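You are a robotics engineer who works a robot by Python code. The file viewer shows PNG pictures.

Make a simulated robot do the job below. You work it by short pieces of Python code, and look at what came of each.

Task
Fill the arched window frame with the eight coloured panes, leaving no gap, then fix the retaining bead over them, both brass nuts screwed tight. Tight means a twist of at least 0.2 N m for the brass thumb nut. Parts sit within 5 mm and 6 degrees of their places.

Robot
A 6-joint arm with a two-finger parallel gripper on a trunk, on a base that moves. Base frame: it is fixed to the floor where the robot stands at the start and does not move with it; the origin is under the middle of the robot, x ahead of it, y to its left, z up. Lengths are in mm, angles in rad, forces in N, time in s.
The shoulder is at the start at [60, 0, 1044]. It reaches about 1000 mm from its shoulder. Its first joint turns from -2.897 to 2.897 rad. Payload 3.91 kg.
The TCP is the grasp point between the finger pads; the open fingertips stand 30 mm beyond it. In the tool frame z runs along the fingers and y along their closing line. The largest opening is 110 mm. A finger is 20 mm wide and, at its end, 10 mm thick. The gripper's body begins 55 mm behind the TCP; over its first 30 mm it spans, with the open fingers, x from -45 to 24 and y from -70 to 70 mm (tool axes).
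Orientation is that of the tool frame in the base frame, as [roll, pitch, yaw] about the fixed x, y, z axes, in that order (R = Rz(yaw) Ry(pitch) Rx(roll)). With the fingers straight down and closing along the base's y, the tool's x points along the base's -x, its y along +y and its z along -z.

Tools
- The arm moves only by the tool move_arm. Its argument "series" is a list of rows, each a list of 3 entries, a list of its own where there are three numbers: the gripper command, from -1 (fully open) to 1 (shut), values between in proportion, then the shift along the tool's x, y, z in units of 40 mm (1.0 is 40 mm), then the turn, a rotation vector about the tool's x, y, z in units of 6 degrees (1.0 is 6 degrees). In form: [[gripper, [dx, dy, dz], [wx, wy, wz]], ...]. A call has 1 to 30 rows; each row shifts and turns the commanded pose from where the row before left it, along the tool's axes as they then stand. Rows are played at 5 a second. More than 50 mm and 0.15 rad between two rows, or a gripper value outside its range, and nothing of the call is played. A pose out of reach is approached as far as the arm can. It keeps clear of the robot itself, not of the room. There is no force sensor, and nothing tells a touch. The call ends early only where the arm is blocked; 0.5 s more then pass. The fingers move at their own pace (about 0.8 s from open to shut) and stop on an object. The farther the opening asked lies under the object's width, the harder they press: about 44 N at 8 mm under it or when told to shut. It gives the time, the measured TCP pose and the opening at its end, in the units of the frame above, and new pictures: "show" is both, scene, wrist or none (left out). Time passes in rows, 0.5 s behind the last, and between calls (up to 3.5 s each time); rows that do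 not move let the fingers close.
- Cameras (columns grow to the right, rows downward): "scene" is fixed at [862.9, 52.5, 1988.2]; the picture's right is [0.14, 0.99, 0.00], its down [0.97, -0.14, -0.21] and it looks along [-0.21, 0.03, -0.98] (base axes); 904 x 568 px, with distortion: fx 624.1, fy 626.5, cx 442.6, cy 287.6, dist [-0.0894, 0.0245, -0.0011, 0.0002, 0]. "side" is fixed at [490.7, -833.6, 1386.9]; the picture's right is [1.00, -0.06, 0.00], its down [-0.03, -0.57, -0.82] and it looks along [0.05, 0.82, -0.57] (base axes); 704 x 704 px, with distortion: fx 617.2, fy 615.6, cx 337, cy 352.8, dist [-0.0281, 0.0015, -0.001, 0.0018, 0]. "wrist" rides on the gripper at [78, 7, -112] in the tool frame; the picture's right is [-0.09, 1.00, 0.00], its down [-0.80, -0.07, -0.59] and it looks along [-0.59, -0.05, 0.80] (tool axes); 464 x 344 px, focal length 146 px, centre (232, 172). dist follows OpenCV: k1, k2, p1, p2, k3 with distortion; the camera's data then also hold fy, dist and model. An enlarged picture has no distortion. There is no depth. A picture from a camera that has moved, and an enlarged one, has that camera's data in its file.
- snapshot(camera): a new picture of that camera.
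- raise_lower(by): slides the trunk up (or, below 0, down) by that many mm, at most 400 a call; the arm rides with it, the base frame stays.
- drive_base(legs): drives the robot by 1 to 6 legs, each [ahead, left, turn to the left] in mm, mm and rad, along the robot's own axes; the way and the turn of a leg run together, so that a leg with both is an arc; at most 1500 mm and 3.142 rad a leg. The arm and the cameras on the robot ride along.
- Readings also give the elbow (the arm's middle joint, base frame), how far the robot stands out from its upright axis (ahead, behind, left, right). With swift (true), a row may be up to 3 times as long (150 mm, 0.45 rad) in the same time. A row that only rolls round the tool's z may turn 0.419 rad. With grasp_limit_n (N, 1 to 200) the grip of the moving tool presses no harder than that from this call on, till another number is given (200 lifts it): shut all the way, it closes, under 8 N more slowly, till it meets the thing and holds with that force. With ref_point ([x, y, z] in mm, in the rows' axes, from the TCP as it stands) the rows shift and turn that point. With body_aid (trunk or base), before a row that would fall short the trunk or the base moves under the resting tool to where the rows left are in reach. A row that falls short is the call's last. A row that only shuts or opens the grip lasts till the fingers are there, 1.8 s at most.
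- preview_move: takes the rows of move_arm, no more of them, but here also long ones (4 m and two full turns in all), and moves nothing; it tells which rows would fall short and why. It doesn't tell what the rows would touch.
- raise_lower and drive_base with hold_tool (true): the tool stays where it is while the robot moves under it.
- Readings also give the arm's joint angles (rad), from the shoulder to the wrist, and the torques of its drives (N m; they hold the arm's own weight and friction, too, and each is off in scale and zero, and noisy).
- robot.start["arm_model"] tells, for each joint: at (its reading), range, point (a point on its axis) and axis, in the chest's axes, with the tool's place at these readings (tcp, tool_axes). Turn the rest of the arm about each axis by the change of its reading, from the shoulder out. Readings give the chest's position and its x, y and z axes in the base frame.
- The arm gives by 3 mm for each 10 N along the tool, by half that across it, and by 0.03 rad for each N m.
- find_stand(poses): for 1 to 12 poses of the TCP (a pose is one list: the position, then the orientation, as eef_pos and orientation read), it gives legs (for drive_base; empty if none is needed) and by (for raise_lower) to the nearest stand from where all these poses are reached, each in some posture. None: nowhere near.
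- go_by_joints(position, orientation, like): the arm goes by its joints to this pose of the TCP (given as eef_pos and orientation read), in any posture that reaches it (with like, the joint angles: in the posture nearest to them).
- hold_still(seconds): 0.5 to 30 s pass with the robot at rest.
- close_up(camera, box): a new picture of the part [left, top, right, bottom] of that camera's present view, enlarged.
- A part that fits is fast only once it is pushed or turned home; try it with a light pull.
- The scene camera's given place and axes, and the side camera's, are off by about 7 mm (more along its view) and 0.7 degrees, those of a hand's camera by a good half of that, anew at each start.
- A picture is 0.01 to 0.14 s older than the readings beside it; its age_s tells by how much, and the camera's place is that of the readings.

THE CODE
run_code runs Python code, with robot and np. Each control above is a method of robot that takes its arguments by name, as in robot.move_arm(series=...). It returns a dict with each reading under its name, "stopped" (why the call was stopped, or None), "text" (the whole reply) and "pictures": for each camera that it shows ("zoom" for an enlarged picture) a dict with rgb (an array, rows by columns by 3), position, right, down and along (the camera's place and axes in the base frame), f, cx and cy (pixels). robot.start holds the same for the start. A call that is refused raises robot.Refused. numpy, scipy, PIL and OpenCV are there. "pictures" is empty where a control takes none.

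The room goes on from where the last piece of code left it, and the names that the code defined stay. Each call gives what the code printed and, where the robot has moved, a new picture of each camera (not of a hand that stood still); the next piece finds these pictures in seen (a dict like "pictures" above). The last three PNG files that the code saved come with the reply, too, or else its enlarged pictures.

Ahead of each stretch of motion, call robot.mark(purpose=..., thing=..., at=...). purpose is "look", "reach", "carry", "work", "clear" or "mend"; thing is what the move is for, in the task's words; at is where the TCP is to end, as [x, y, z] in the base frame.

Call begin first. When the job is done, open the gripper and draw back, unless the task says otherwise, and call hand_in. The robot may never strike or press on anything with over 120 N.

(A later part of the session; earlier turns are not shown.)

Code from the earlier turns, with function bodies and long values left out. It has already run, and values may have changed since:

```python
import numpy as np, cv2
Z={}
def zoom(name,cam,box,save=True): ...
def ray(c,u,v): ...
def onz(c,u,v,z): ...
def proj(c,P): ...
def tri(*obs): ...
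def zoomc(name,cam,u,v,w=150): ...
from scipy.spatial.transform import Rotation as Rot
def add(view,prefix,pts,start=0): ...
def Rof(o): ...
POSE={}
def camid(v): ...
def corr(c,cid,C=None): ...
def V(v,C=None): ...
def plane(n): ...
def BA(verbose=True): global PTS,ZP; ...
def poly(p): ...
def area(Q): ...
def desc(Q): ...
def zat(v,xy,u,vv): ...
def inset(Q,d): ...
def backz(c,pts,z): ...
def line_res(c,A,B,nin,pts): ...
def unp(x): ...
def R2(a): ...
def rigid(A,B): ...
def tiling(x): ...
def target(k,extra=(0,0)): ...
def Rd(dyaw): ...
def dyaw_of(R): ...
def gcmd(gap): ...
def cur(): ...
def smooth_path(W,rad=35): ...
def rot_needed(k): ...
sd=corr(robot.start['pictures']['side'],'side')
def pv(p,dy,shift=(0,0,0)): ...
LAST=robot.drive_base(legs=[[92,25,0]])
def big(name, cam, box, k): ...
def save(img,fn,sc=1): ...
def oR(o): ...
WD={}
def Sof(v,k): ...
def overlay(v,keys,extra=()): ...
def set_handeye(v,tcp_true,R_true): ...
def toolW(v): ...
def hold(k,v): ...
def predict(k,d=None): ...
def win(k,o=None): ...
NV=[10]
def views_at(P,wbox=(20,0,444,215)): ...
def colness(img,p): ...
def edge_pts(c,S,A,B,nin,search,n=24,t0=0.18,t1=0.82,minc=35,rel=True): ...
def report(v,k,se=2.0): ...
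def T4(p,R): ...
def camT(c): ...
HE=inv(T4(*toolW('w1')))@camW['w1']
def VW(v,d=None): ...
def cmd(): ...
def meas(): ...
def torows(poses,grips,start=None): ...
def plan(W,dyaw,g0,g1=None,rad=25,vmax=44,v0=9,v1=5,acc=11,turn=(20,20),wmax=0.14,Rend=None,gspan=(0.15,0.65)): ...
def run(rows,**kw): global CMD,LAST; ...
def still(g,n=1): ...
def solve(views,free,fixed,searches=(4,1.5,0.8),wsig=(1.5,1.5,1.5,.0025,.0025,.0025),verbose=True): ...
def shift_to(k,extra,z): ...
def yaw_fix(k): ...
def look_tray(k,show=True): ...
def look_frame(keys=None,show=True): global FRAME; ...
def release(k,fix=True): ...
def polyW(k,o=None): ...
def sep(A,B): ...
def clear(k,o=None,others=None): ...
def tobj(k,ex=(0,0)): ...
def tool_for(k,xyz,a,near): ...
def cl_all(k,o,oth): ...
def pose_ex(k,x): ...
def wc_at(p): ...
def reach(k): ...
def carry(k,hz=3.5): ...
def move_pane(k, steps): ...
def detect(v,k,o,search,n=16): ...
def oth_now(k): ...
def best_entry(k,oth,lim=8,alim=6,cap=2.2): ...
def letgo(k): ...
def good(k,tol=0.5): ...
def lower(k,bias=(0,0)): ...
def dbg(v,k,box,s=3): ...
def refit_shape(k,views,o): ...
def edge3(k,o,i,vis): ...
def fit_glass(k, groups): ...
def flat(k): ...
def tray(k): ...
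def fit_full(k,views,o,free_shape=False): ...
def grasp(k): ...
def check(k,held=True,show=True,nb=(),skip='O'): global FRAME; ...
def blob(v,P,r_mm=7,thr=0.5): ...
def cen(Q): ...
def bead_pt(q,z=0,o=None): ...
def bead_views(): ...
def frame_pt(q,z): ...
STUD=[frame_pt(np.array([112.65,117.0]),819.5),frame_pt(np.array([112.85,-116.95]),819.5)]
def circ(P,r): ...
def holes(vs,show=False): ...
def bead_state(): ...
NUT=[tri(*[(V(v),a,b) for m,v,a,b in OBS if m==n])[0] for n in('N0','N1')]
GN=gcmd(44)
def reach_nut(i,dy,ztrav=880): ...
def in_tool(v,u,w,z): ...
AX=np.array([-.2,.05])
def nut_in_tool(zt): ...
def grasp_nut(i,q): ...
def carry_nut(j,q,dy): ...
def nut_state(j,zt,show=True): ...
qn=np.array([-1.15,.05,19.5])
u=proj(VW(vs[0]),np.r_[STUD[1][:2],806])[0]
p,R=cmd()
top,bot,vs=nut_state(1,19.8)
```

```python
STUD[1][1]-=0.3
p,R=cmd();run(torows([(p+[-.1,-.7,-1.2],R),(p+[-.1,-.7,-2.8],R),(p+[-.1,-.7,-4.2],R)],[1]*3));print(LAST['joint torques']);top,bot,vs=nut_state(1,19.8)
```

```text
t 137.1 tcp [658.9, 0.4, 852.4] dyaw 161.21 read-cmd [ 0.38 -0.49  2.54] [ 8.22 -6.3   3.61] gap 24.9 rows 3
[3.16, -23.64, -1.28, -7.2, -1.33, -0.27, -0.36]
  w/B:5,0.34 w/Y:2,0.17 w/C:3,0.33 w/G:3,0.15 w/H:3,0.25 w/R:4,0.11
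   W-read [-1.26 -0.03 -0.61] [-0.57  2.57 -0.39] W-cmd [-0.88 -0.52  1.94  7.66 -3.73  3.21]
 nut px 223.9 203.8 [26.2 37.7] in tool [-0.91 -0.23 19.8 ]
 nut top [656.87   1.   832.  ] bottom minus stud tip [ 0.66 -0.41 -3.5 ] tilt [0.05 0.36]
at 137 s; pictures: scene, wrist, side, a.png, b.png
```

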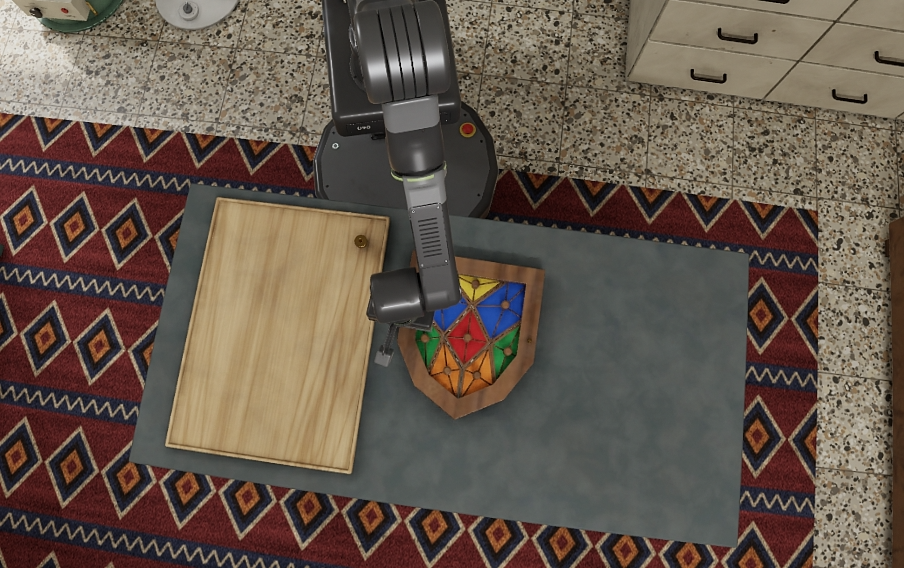

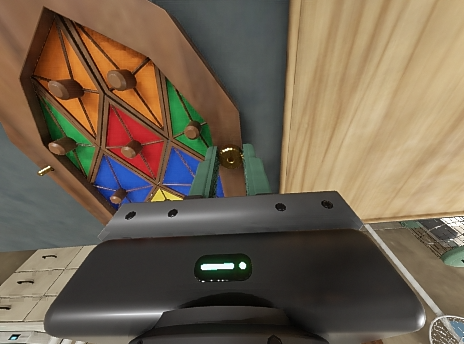

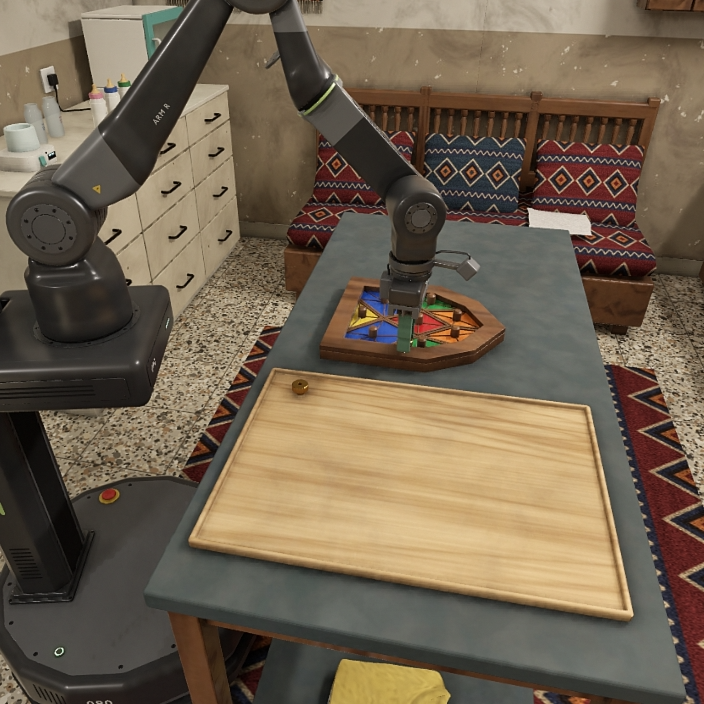

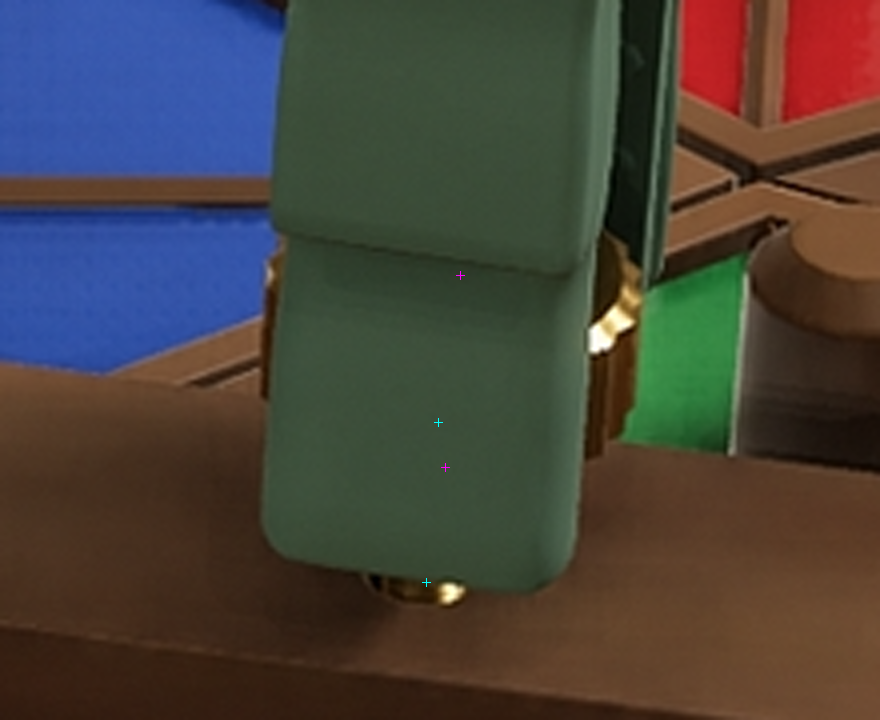

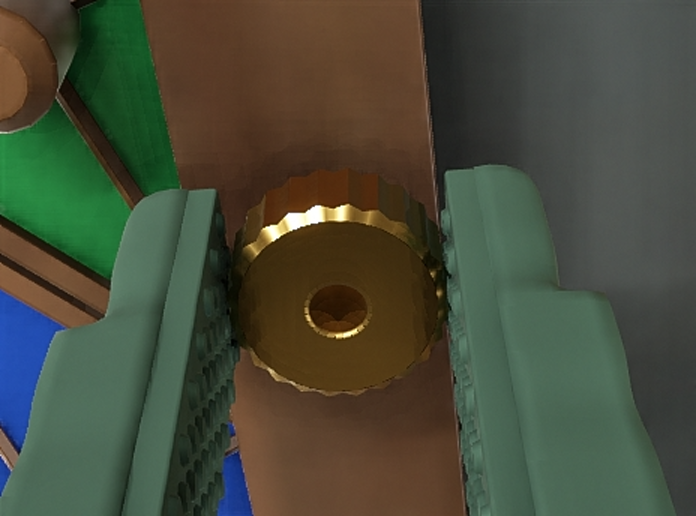

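```python
def tool_z():
    NV[0]+=1;v=f'w{NV[0]}';big(v,'wrist',[0,0,464,215],3);solve([v],{},list('BYCGHR'),searches=(3,1.5,.8),verbose=False)
    p,R=toolW(v);return p,R,v
for i in range(3):
    p,R=cmd();d=np.array([0,.3 if i==0 else 0,0]);run(torows([(p+d+[0,0,-1.5],R),(p+d+[0,0,-3],R)],[1]*2))
    pw,Rw,v=tool_z();e=pw-cmd()[0];print('  W',pw,'W-cmd',e,'nut bottom over bead %.2f'%(pw[2]-35.8-805.9),LAST['joint torques'])
    if e[2]>3.2: break
q=nut_in_tool(19.8);save(Z['wn']['rgb'],'b.png',1.5)
```

```text
t 137.8 tcp [659.0, 1.2, 847.5] dyaw 161.15 read-cmd [0.48 0.01 0.64] [ 1.12 -1.75  2.61] gap 25.0 rows 2
  W [657.68   1.09 847.84] W-cmd [-0.84 -0.1   0.98] nut bottom over bead 6.14 [2.54, -26.63, -1.13, -7.1, -1.29, -0.4, -0.4]
t 138.3 tcp [659.0, 1.2, 847.5] dyaw 161.15 read-cmd [0.48 0.01 3.64] [ 1.92 -3.08  2.61] gap 25.0 rows 2
  W [657.61   1.04 847.85] W-cmd [-0.91 -0.15  3.99] nut bottom over bead 6.15 [3.53, -20.54, -1.23, -4.98, -1.1, 0.01, -0.46]
 nut px 224.0 201.8 [22.6 27.3] in tool [-0.52 -0.17 19.8 ]
at 138 s; pictures: scene, wrist, side, b.png
```

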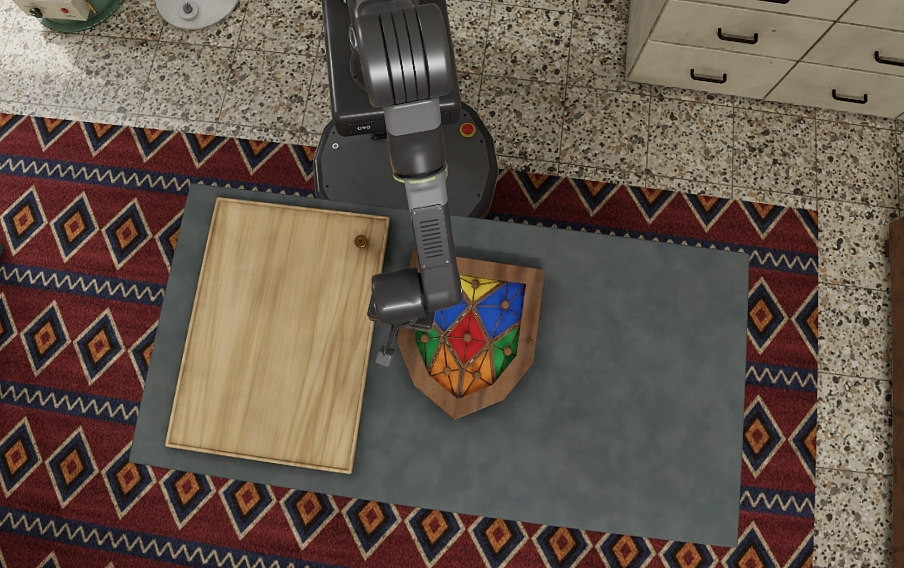

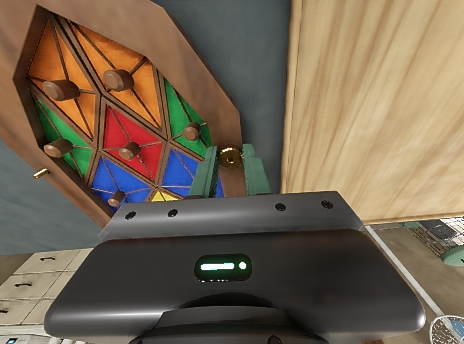

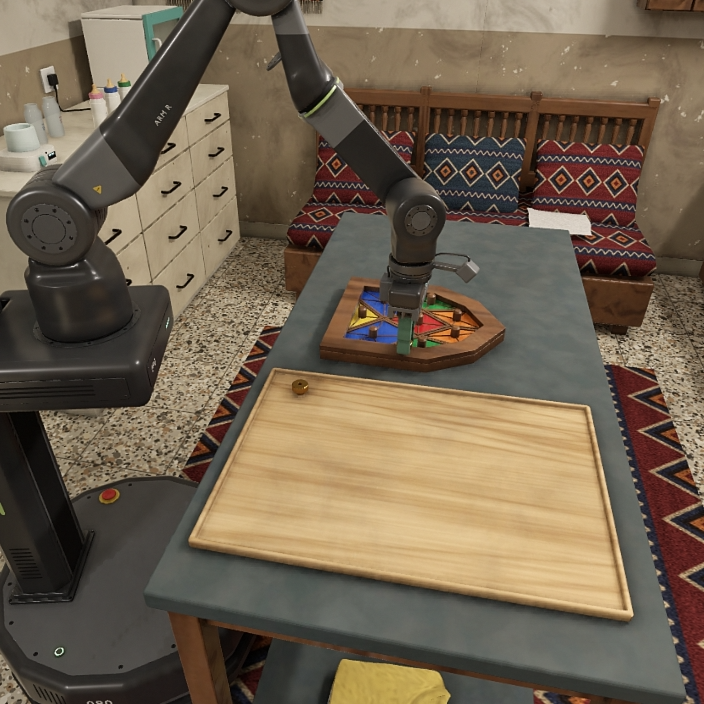

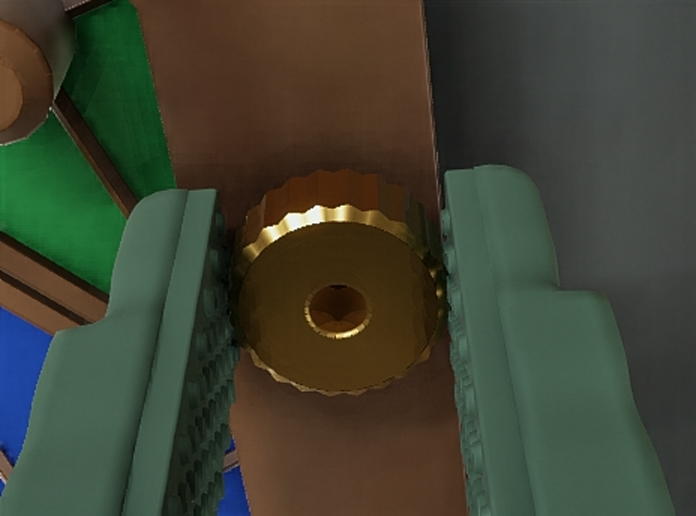

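```python
def turn_rows(ang,g,ref=(0,0),feed=0.,shift=(0,0,0),step=0.41):
    n=int(np.ceil(abs(ang)/step));th=ang/n;r=np.array(ref,float);d=r-R2(th)@r;p,R=cmd();rows=[]
    for i in range(n):
        s=np.r_[d,feed/n]+(R.T@np.array(shift,float) if i==0 else 0)
        rows.append([float(g),(s/40).tolist(),[0,0,float(th/np.radians(6))]])
    return rows
def q7(): return LAST['joint angles'][6]
def status(tag=''):
    pw,Rw,v=tool_z();e=pw-cmd()[0];print('  ',tag,'W',pw,'W-cmd',e,'q7',q7(),'torques',LAST['joint torques']);return pw,Rw,v
robot.mark(purpose='work',thing='brass thumb nut',at=[float(STUD[1][0]),float(STUD[1][1]),841.7])
rows=turn_rows(2.93-q7(),1,ref=(-1.1,0),shift=(0,.5,0.3))
try: run(rows)
except robot.Refused as ex: print('refused',ex)
pw,Rw,v=status();print('nut bottom over bead %.2f'%(pw[2]-35.8-805.9));q=nut_in_tool(19.8);save(Z['wn']['rgb'],'b.png',1.5)
```

```text
t 141.6 tcp [659.5, 1.7, 846.2] dyaw -165.10 read-cmd [ 0.96 -0.63  2.04] [2.84 1.64 1.42] gap 25.0 rows 14
    W [657.63   1.97 846.87] W-cmd [-0.91 -0.36  2.71] q7 2.927 torques [1.92, -24.55, -1.19, -7.62, -1.28, -0.88, -0.43]
nut bottom over bead 5.17
 nut px 224.8 202.1 [23.8 34.5] in tool [-0.59 -0.04 19.8 ]
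at 142 s; pictures: scene, wrist, side, b.png
```

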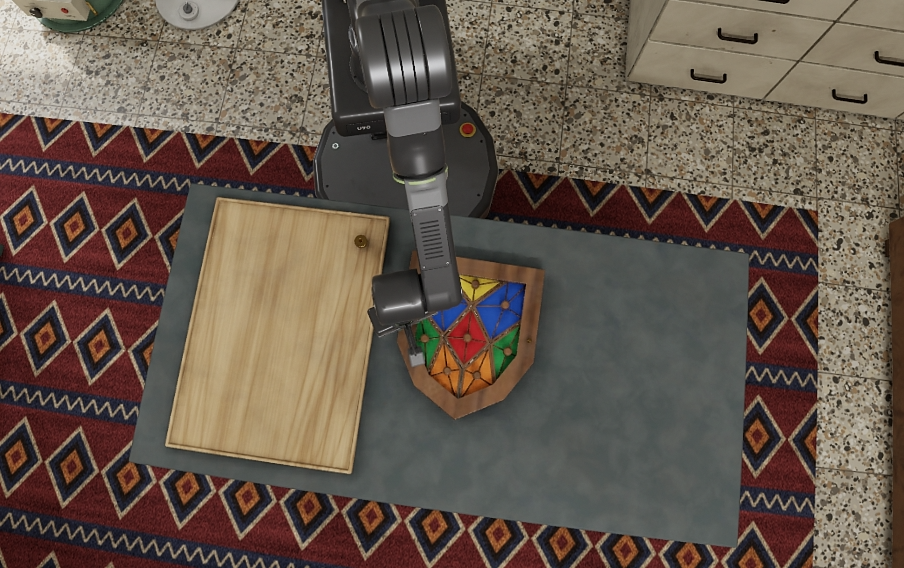

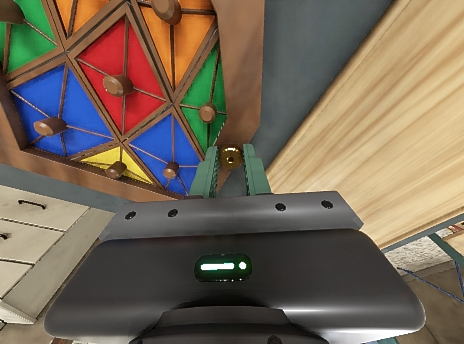

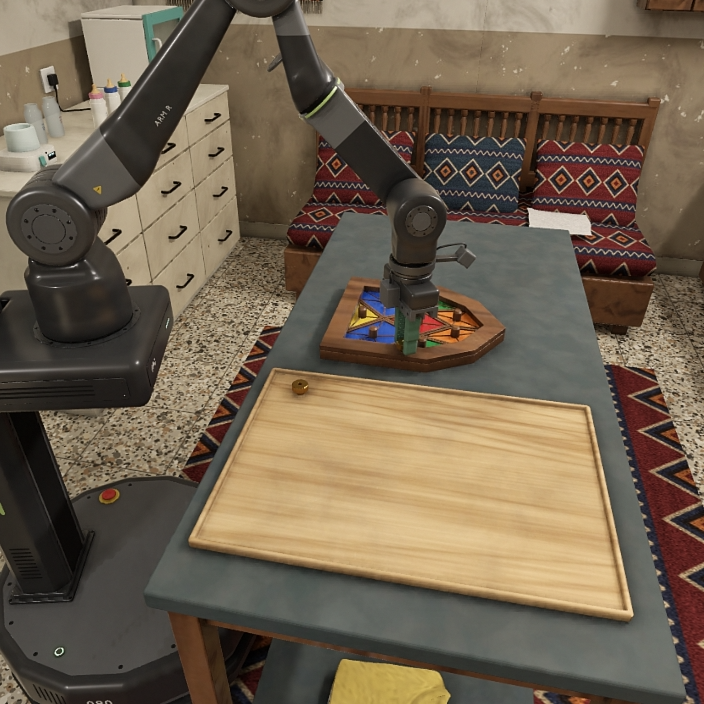

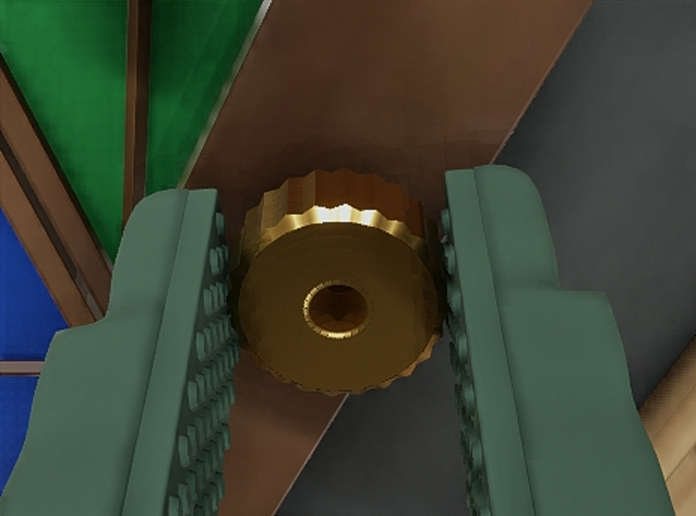

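```python
GS=gcmd(34);QM=2.925
def stroke(ang=None,shift=(0,0,0),back=None):
    back=(q7()+QM) if back is None else back;ang=back if ang is None else ang
    run(still(GS)+turn_rows(-back,GS,shift=shift,step=.4185)+still(1)+turn_rows(ang,1,feed=ang/(2*np.pi),step=.4185),grasp_limit_n=20)
p,R=cmd();sh=R@np.array([-1.1,0,0])+[0,0,1.3]
for i in range(4):
    stroke(back=5.85,shift=sh if i==0 else (0,0,0));pw,Rw,v=status()
    if LAST['stopped'] or LAST['finger_gap']>27 or LAST['joint torques'][6]>-0.15: break
def nut_z(j):
    u,v=proj(sd,STUD[j]+[0,0,0])[0];zoomc('sd_n','side',u,v,118);x,y=proj(V('sd_n'),STUD[j]+[0,0,-2])[0].astype(int)
    img=cv2.resize(Z['sd_n']['rgb'][y-70:y+70,x-100:x+100],None,fx=4,fy=4,interpolation=cv2.INTER_CUBIC);save(img,'a.png')
    zoom('wn','wrist',[193,125,271,183]);POSE['wn']=cur();WD['wn']=WD[f'w{NV[0]}'];save(Z['wn']['rgb'],'b.png',1.5)
    print('wrist px of nut top at z:',{z:(proj(VW('wn'),np.r_[STUD[j][:2],z])[0]*1.5).round(1).tolist() for z in(821.9,823,824,827)})
nut_z(1)
```

```text
t 149.7 tcp [658.6, 1.2, 846.3] dyaw -165.45 read-cmd [ 1.12 -0.85  1.77] [ 2.89 -2.49 -4.58] gap 23.8 rows 30
    W [656.49   1.72 846.26] W-cmd [-0.99 -0.33  1.73] q7 2.934 torques [1.79, -23.09, -1.21, -5.48, -0.84, -0.05, -0.34]
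t 157.6 tcp [658.8, 1.1, 844.7] dyaw -165.10 read-cmd [ 1.33 -0.95  1.1 ] [ 1.81 -6.91  1.43] gap 25.0 rows 30
    W [656.22   1.76 844.43] W-cmd [-1.25 -0.29  0.83] q7 2.932 torques [1.9, -24.33, -1.16, -4.95, -0.72, 0.34, -0.34]
t 165.3 tcp [656.4, 1.5, 843.3] dyaw -165.39 read-cmd [-1.07 -0.54  0.63] [ 0.2  -0.1  -3.57] gap 24.0 rows 30
    W [656.31   1.69 842.86] W-cmd [-1.17 -0.35  0.19] q7 2.937 torques [2.18, -24.39, -1.37, -7.11, -1.14, -0.4, -0.26]
t 172.9 tcp [656.9, 1.5, 841.3] dyaw -165.05 read-cmd [-0.57 -0.54 -0.44] [ 2.64 -1.52  2.42] gap 24.7 rows 30
    W [656.08   1.65 841.34] W-cmd [-1.39 -0.4  -0.39] q7 2.927 torques [2.9, -24.94, -0.97, -7.02, -1.1, -0.28, -0.3]
wrist px of nut top at z: {821.9: [338.5, 299.4], 823: [338.4, 304.5], 824: [338.4, 309.2], 827: [338.2, 323.5]}
at 173 s; pictures: scene, wrist, side, a.png, b.png
```

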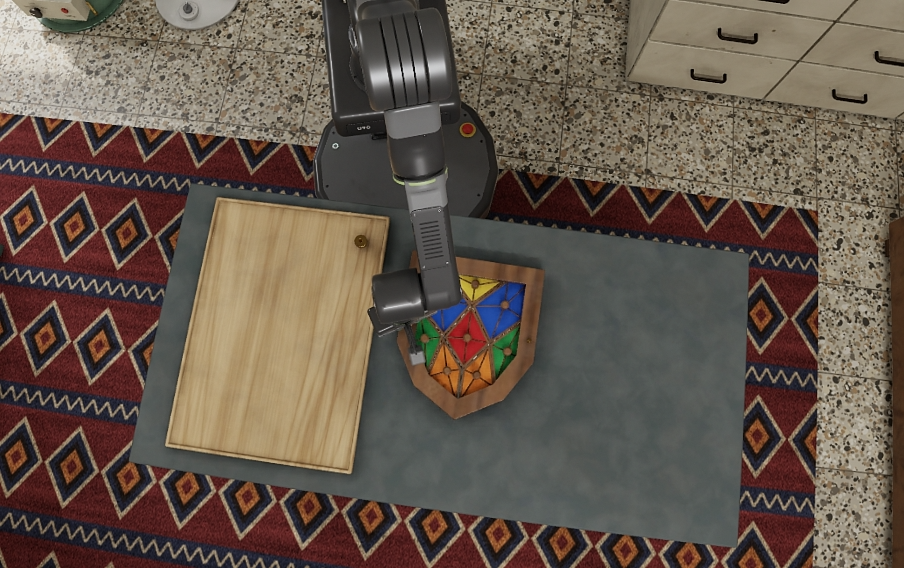

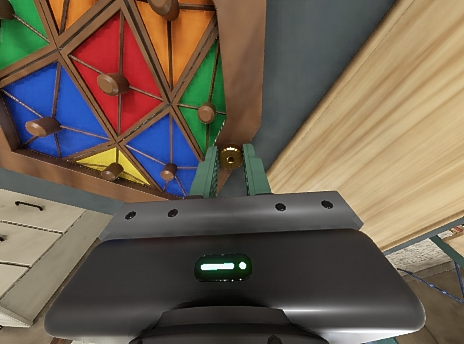

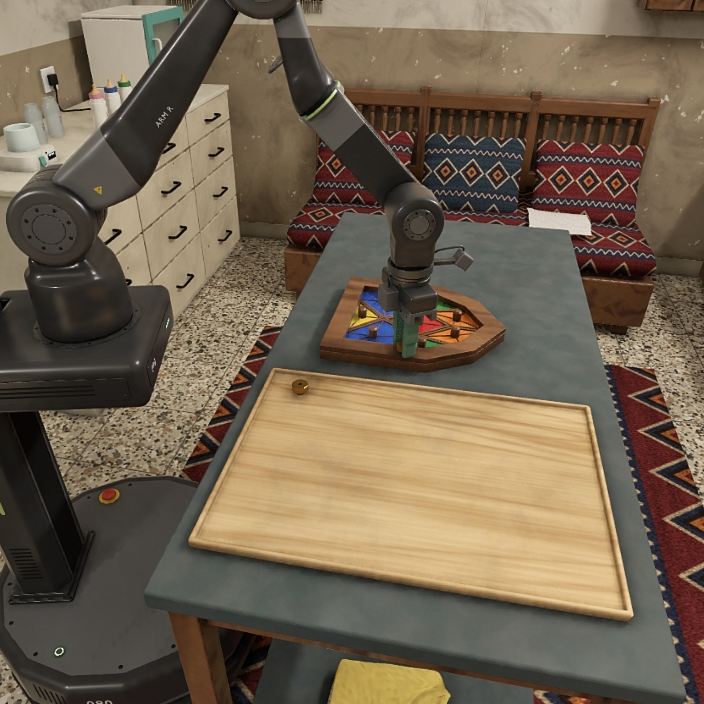

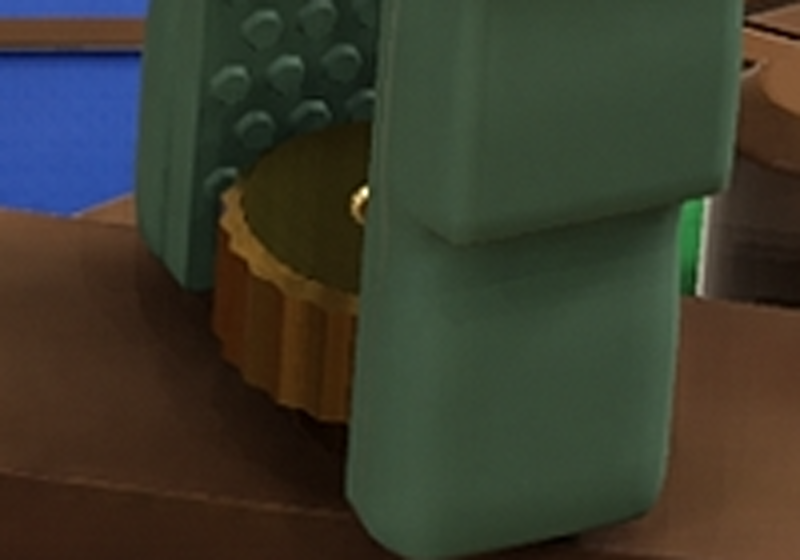

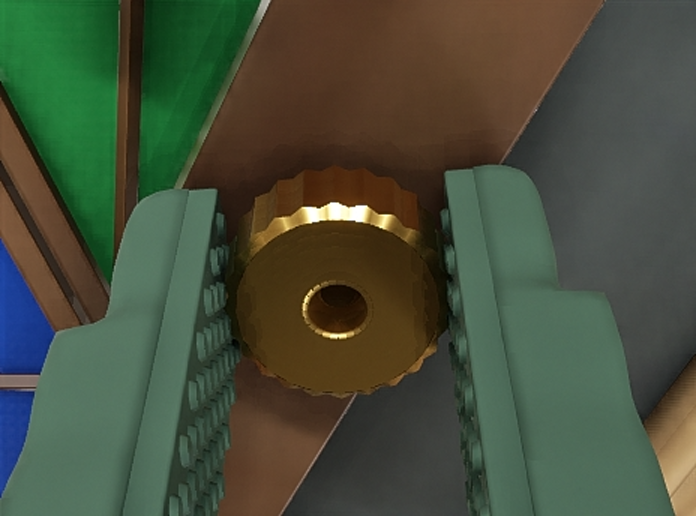

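```python
T7=[]
def rewind(back,shift=(0,0,0),f=20): run(still(GS)+turn_rows(-back,GS,shift=shift,step=.4185)+still(1),grasp_limit_n=f)
def turn(ang,step=.4185):
    run(turn_rows(ang,1,feed=ang/(2*np.pi),step=step));err=Rot.from_matrix(meas()[1]@cmd()[1].T).as_rotvec()[2]*1e3
    zoom('wn','wrist',[193,125,271,183]);T7.append(Z['wn']['rgb'][100:280,130:320].copy())
    print('    q7',q7(),'tau7',LAST['joint torques'][6],'lag mrad %.1f'%err,LAST['joint torques']);return LAST['joint torques'][6]
rewind(5.85,shift=(0,.3,0));print(LAST['joint torques'])
tight=False
for a in (2.92,1.67,1.25):
    t7=turn(a)
    if t7>-0.12 or LAST['stopped']: tight=True;break
if not tight:
    rewind(5.85);print(LAST['joint torques'])
    for a in (1.25,1.25,1.25,1.25,.83):
        t7=turn(a)
        if t7>-0.12 or LAST['stopped']: tight=True;break
print(tight);pw,Rw,v=status();nut_z(1);save(np.hstack(T7[-6:]),'c.png')
```

```text
t 177.8 tcp [657.3, 1.5, 841.7] dyaw 170.32 read-cmd [-0.17 -0.84 -0.04] [-3.33 -3.09  5.62] gap 24.7 rows 16
[1.81, -23.71, -0.74, -5.3, -0.71, 0.33, -0.17]
t 180.0 tcp [657.3, 1.5, 840.8] dyaw 2.55 read-cmd [-0.17 -0.84 -0.47] [ 0.9  -5.92 -2.39] gap 23.4 rows 7
    q7 0.009 tau7 -0.36 lag mrad -2.4 [1.46, -23.98, -1.13, -5.55, -0.84, 0.26, -0.36]
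t 181.6 tcp [656.0, 1.1, 841.6] dyaw -92.91 read-cmd [-1.47 -1.24  0.59] [-3.6  -2.04  1.43] gap 23.8 rows 4
    q7 1.679 tau7 -0.19 lag mrad 1.4 [0.45, -24.51, -1.35, -7.56, -0.36, -0.45, -0.19]
t 182.8 tcp [658.0, 2.5, 839.8] dyaw -164.47 read-cmd [ 0.53  0.16 -1.01] [ 1.23 -3.96  2.43] gap 24.9 rows 3
    q7 2.92 tau7 -0.33 lag mrad 2.4 [2.31, -24.47, -1.29, -7.41, -0.87, -0.35, -0.33]
t 187.8 tcp [657.3, 2.3, 840.7] dyaw 170.60 read-cmd [-0.17 -0.04 -0.11] [-0.87 -0.5   0.62] gap 24.4 rows 16
[1.79, -25.86, -1.16, -7.85, -1.15, -0.4, -0.4]
t 188.9 tcp [656.5, 1.3, 840.2] dyaw 98.70 read-cmd [-0.97 -1.04 -0.41] [ 0.27 -2.46 -4.39] gap 24.4 rows 3
    q7 -1.672 tau7 -0.36 lag mrad -4.4 [0.48, -24.4, -1.17, -7.82, -0.69, -0.55, -0.36]
t 190.2 tcp [658.3, 2.7, 841.3] dyaw 27.65 read-cmd [0.83 0.36 0.89] [0.43 4.52 5.6 ] gap 24.9 rows 3
    q7 -0.429 tau7 -0.17 lag mrad 5.6 [3.08, -25.9, -1.13, -7.47, -1.19, -0.47, -0.17]
t 191.7 tcp [658.8, 0.7, 839.2] dyaw -44.61 read-cmd [ 1.34 -1.64 -1.01] [-3.99 -6.07 -5.57] gap 23.5 rows 3
    q7 0.834 tau7 -0.36 lag mrad -5.6 [-0.21, -24.55, -1.37, -6.24, -0.4, -0.02, -0.36]
t 193.0 tcp [656.5, 1.8, 838.4] dyaw -115.89 read-cmd [-0.96 -0.54 -1.61] [-0.21  0.75  0.42] gap 25.0 rows 3
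    q7 2.073 tau7 -0.48 lag mrad 0.4 [2.35, -26.3, -1.1, -7.6, -1.19, -0.53, -0.48]
t 194.0 tcp [658.3, 1.8, 838.8] dyaw -163.21 read-cmd [ 0.84 -0.54 -1.08] [5.19 0.34 4.41] gap 25.0 rows 2
    q7 2.894 tau7 -0.21 lag mrad 4.4 [2.53, -24.32, -0.99, -7.29, -1.14, -0.39, -0.21]
False
    W [656.57   1.5  839.27] W-cmd [-0.9  -0.84 -0.61] q7 2.894 torques [2.53, -24.32, -0.99, -7.29, -1.14, -0.39, -0.21]
wrist px of nut top at z: {821.9: [336.6, 312.5], 823: [336.5, 317.7], 824: [336.5, 322.5], 827: [336.2, 337.3]}
at 194 s; pictures: scene, wrist, side, a.png, b.png, c.png
```

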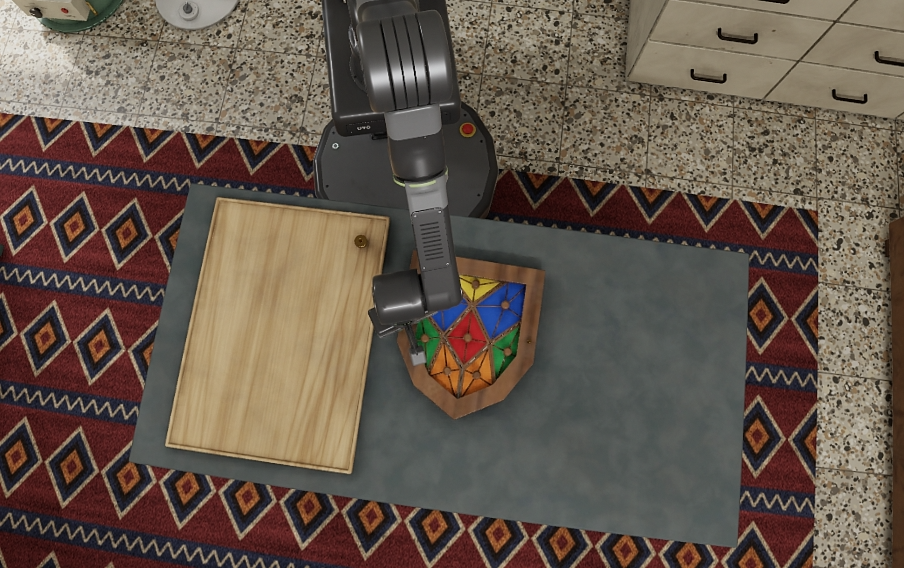

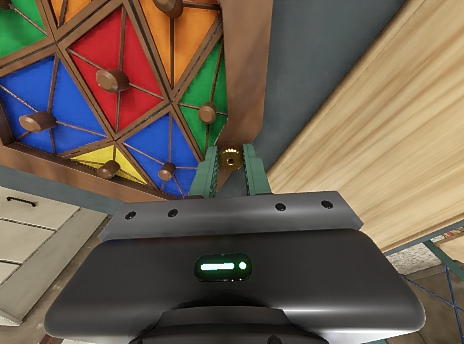

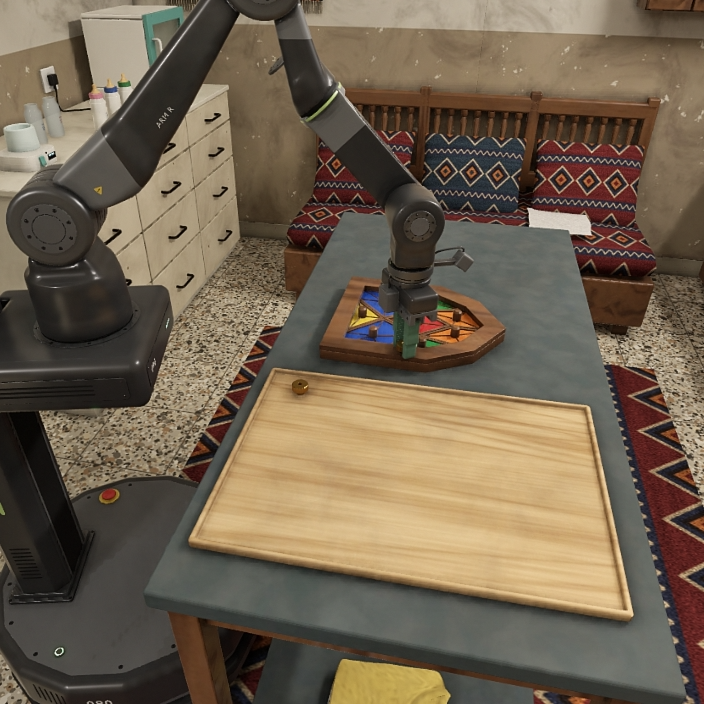

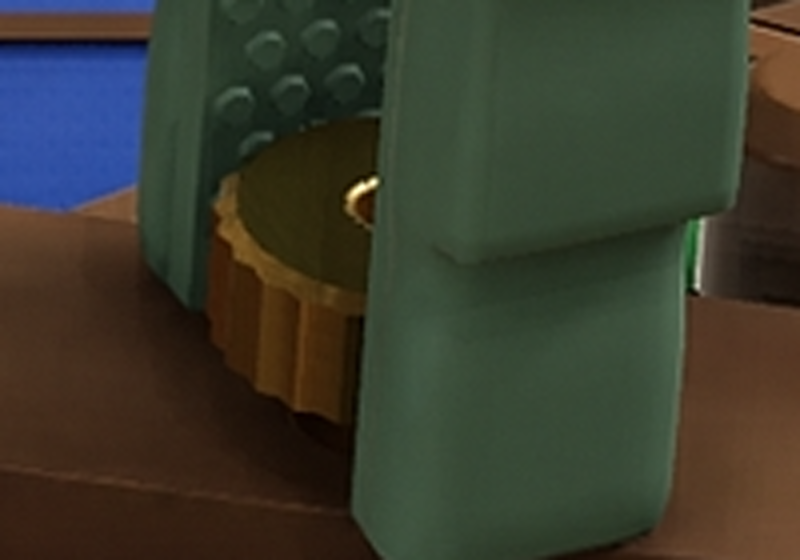

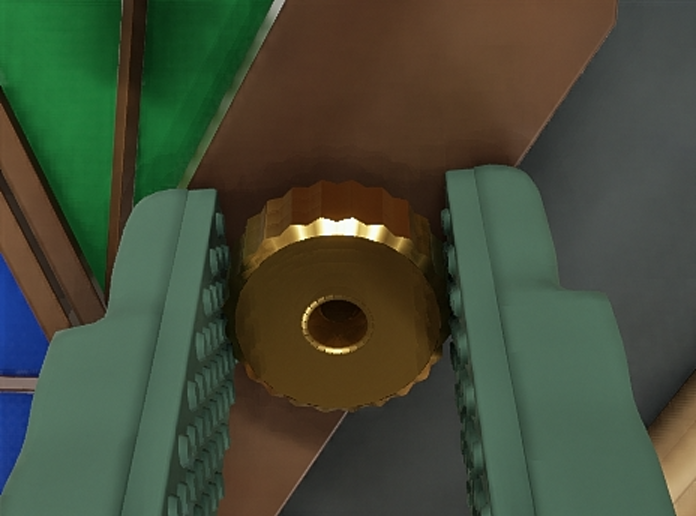

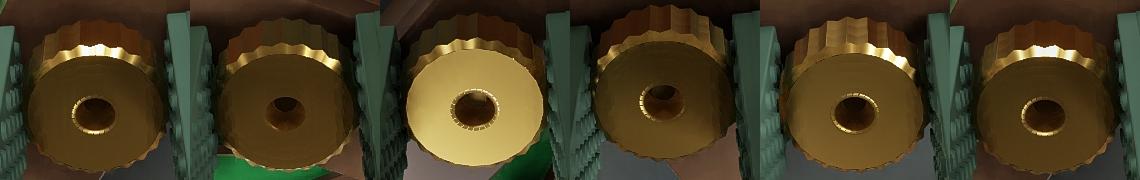

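```python
ws=[f'w{n}' for n in range(NV[0]-7,NV[0]+1) if f'w{n}' in Z];ims=[]
for v in ws:
    c=VW(v);u=proj(c,np.r_[STUD[1][:2],825])[0];x,y=u.astype(int);im=cv2.resize(Z[v]['rgb'][y-35:y+35,x-20:x+20],None,fx=4,fy=4,interpolation=cv2.INTER_CUBIC)
    for z in(821,823,825,827,829):
        a=(proj(c,np.r_[STUD[1][:2],z])[0]-[x-20,y-35])*4;cv2.line(im,(0,int(a[1])),(22,int(a[1])),(0,255,255),1);cv2.putText(im,str(z)[1:],(130,int(a[1])+4),0,.35,(0,255,255))
    ims.append(im);print(v,toolW(v)[0])
save(np.hstack(ims),'a.png')
# the loose nut on the tray, for its height
zoomc('sd_t','side',300,387,118);x,y=proj(V('sd_t'),NUT[0]-[0,0,8])[0].astype(int)
def marks(v,xy,zs,x,y,w=70,h=60,s=5):
    im=cv2.resize(Z[v]['rgb'][y-h:y+h,x-w:x+w],None,fx=s,fy=s,interpolation=cv2.INTER_CUBIC)
    for z,r,col in zs:
        cv2.polylines(im,[((proj(V(v),circ(np.r_[xy,z],r))-[x-w,y-h])*s).astype(np.int32)],True,col,1,cv2.LINE_AA)
    return im
A_=marks('sd_t',NUT[0][:2],[(801.9,11.8,(0,255,255)),(785.2,7,(255,0,255))],x,y)
x,y=proj(V('sd_n'),np.r_[STUD[1][:2],815])[0].astype(int)
B_=marks('sd_n',STUD[1][:2],[(823.2,11.8,(0,255,255)),(806,7,(255,0,255))],x,y)
save((255*(np.hstack([A_,B_])/255)**.7).astype(np.uint8),'b.png')
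```

```text
w63 [657.68   1.09 847.84]
w64 [657.61   1.04 847.85]
w65 [657.63   1.97 846.87]
w66 [656.49   1.72 846.26]
w67 [656.22   1.76 844.43]
w68 [656.31   1.69 842.86]
w69 [656.08   1.65 841.34]
w70 [656.57   1.5  839.27]
at 194 s; pictures: a.png, b.png
```

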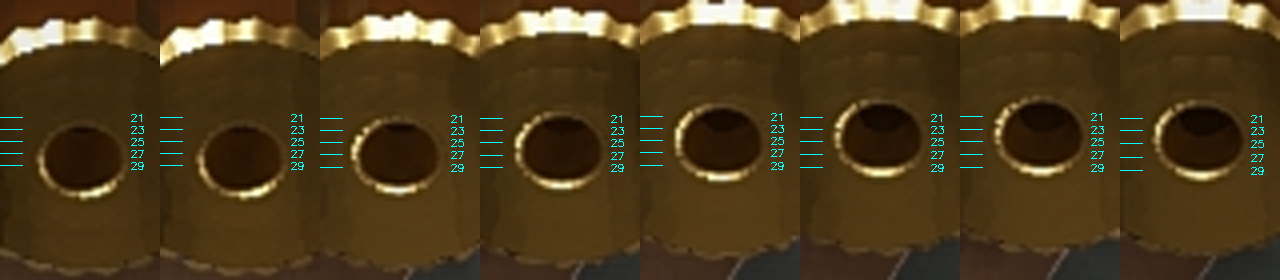

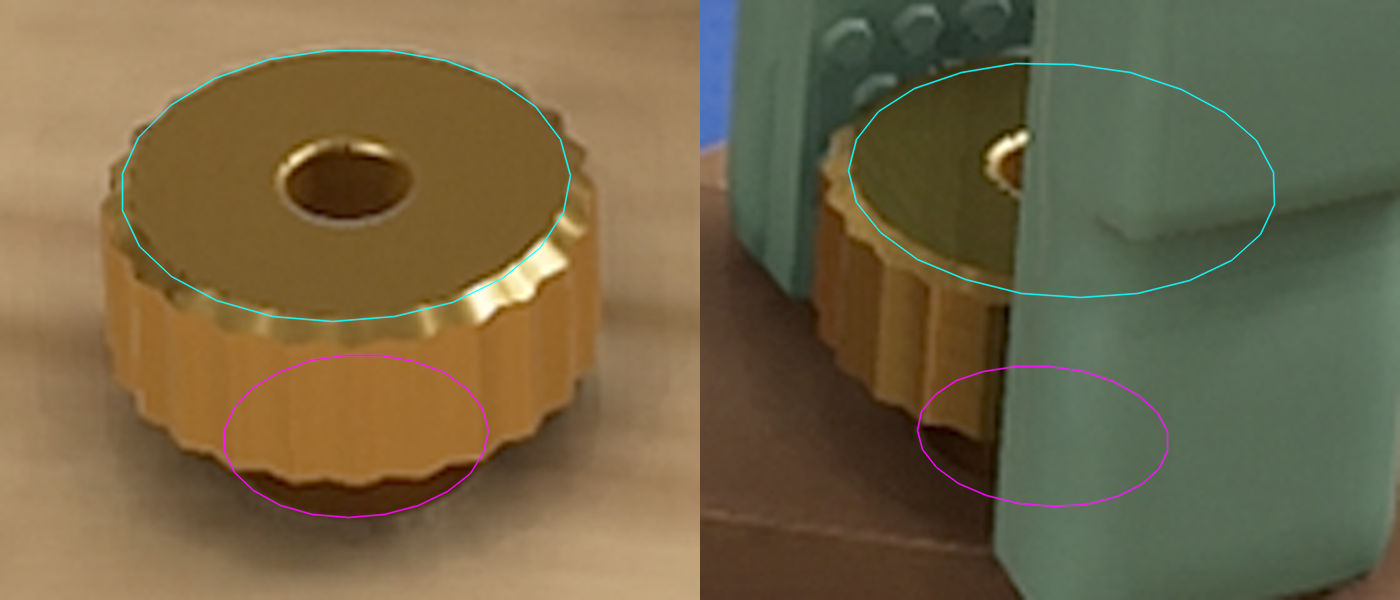

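```python
def twist(steps,g=1,**kw):
    r=run([[g,[0,0,0],[0,0,float(a/np.radians(6))]] for a in steps],**kw);err=Rot.from_matrix(meas()[1]@cmd()[1].T).as_rotvec()[2]*1e3
    print('    q7',q7(),'tau7',LAST['joint torques'][6],'lag mrad %.1f'%err,LAST['joint torques'])
zoom('wn','wrist',[193,125,271,183]);a0=Z['wn']['rgb'].copy();zoomc('sd_n','side',*proj(sd,STUD[1])[0],118);s0=Z['sd_n']['rgb'].copy()
twist([.015,.012,.01,.01,.008,.008,.008])
zoom('wn','wrist',[193,125,271,183]);a1=Z['wn']['rgb'].copy();zoomc('sd_n','side',*proj(sd,STUD[1])[0],118);s1=Z['sd_n']['rgb'].copy()
save(np.hstack([a0[100:300,125:325],a1[100:300,125:325]]),'a.png',3);save(np.hstack([s0[300:420,280:400],s1[300:420,280:400]]),'b.png',5)
```

```text
t 195.6 tcp [658.6, 1.9, 838.9] dyaw -167.28 read-cmd [ 1.14 -0.44 -0.98] [ 3.35 -4.5   4.43] gap 25.0 rows 7
    q7 2.967 tau7 -0.27 lag mrad 4.4 [1.59, -26.07, -1.23, -6.57, -1.02, -0.06, -0.27]
at 196 s; pictures: scene, wrist, side, a.png, b.png
```

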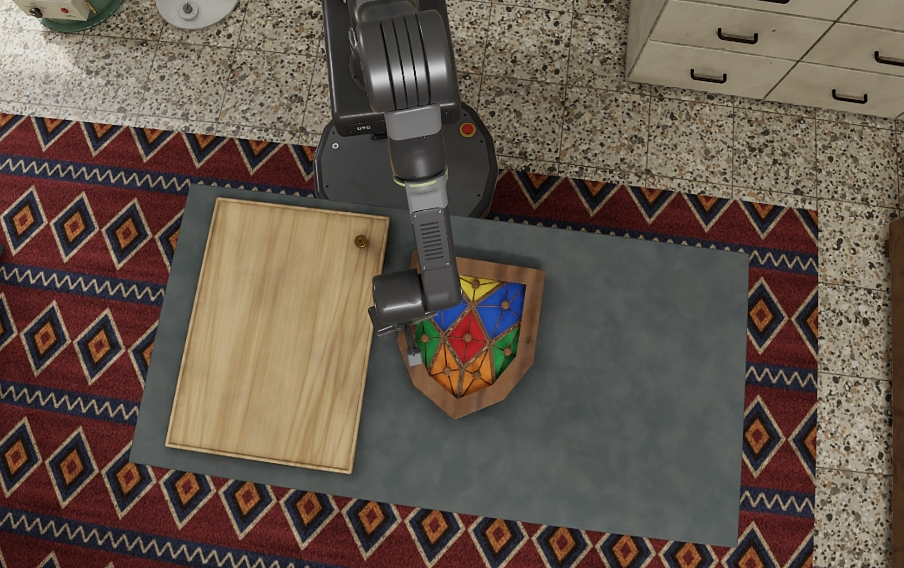

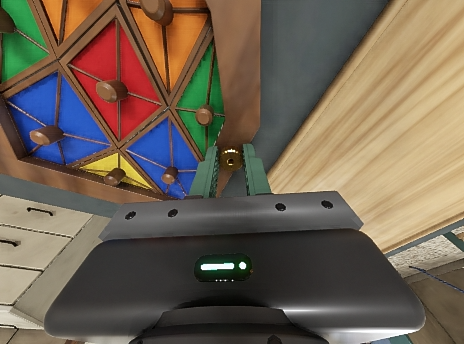

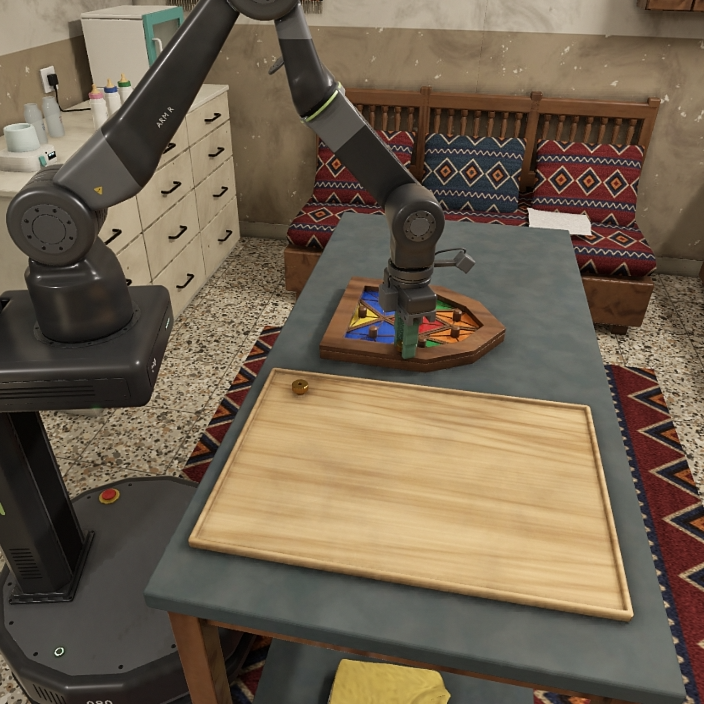

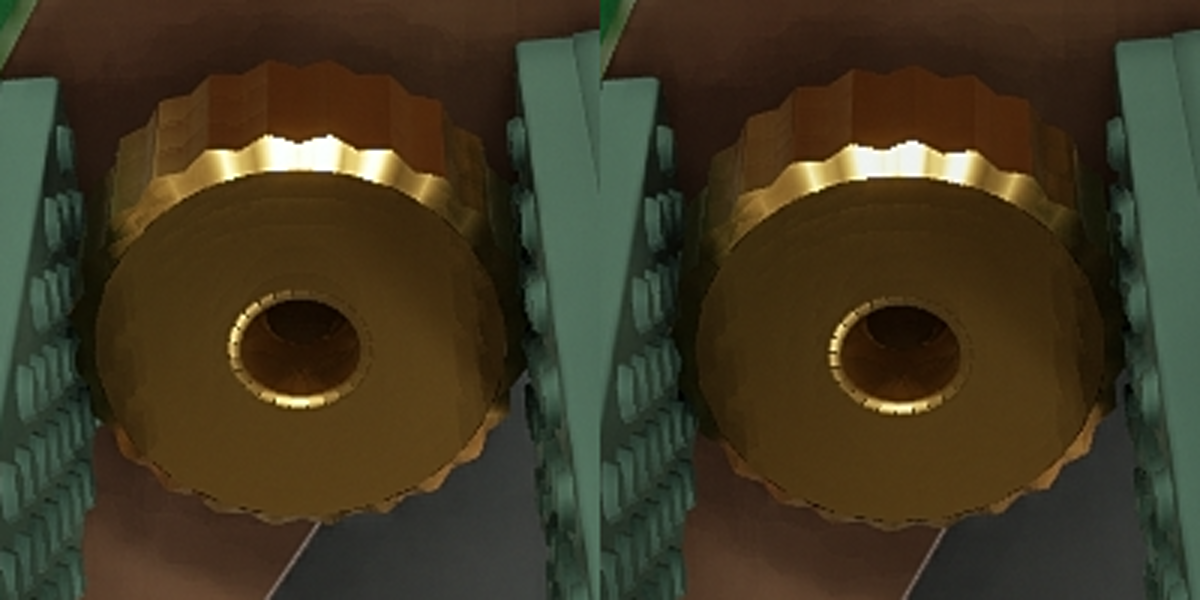

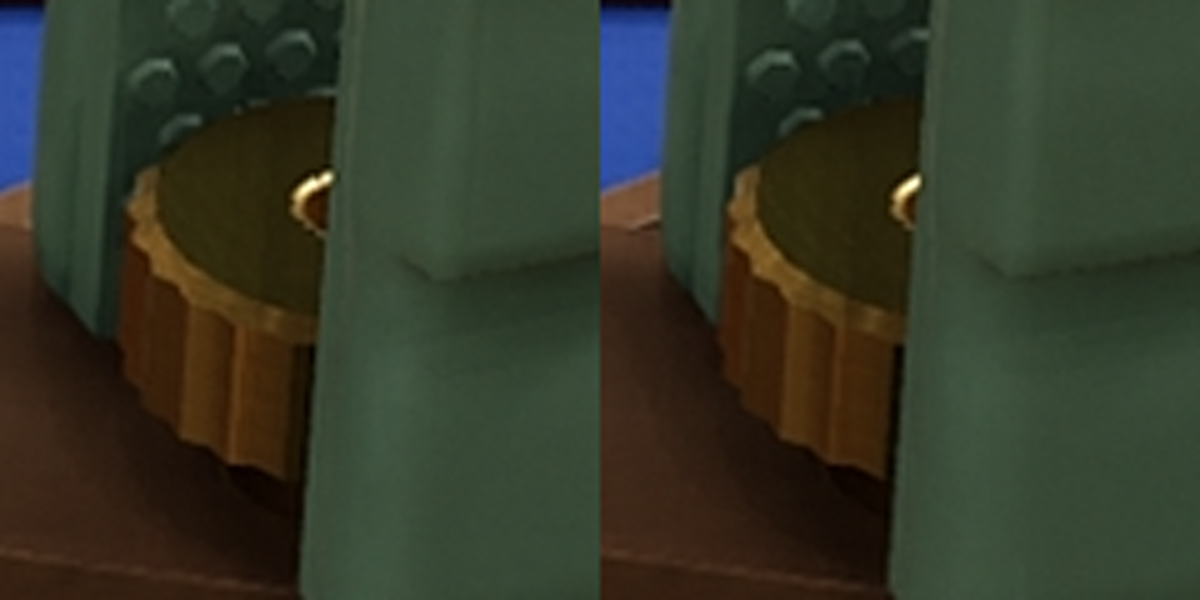

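```python
run(still(gcmd(31))+turn_rows(2.35-q7(),gcmd(31),shift=(0,0,1.0),step=.35)+still(1),grasp_limit_n=38);print(q7(),LAST['joint torques'])
zoomc('sd_n','side',*proj(sd,STUD[1])[0],118);s0=Z['sd_n']['rgb'].copy();zoom('wn','wrist',[193,125,271,183]);a0=Z['wn']['rgb'].copy()
twist([.04,.035,.03,.02,.015])
zoom('wn','wrist',[193,125,271,183]);a1=Z['wn']['rgb'].copy();zoomc('sd_n','side',*proj(sd,STUD[1])[0],118);s1=Z['sd_n']['rgb'].copy()
save(np.hstack([a0[100:300,125:325],a1[100:300,125:325]]),'a.png',3);save(np.hstack([s0[290:420,280:420],s1[290:420,280:420]]),'b.png',4)
```

```text
t 197.5 tcp [657.6, 2.6, 839.9] dyaw -132.04 read-cmd [ 0.14  0.26 -0.98] [ 1.02 -1.78  2.43] gap 23.8 rows 4
2.356 [1.91, -24.47, -1.11, -7.48, -0.94, -0.29, -0.41]
t 198.8 tcp [657.3, 2.2, 839.8] dyaw -139.15 read-cmd [-0.16 -0.14 -1.08] [-0.11 -0.21 18.43] gap 23.7 rows 5
    q7 2.482 tau7 -0.06 lag mrad 18.4 [2.5, -24.24, -1.29, -7.21, -0.63, -0.39, -0.06]
at 199 s; pictures: scene, wrist, side, a.png, b.png
```

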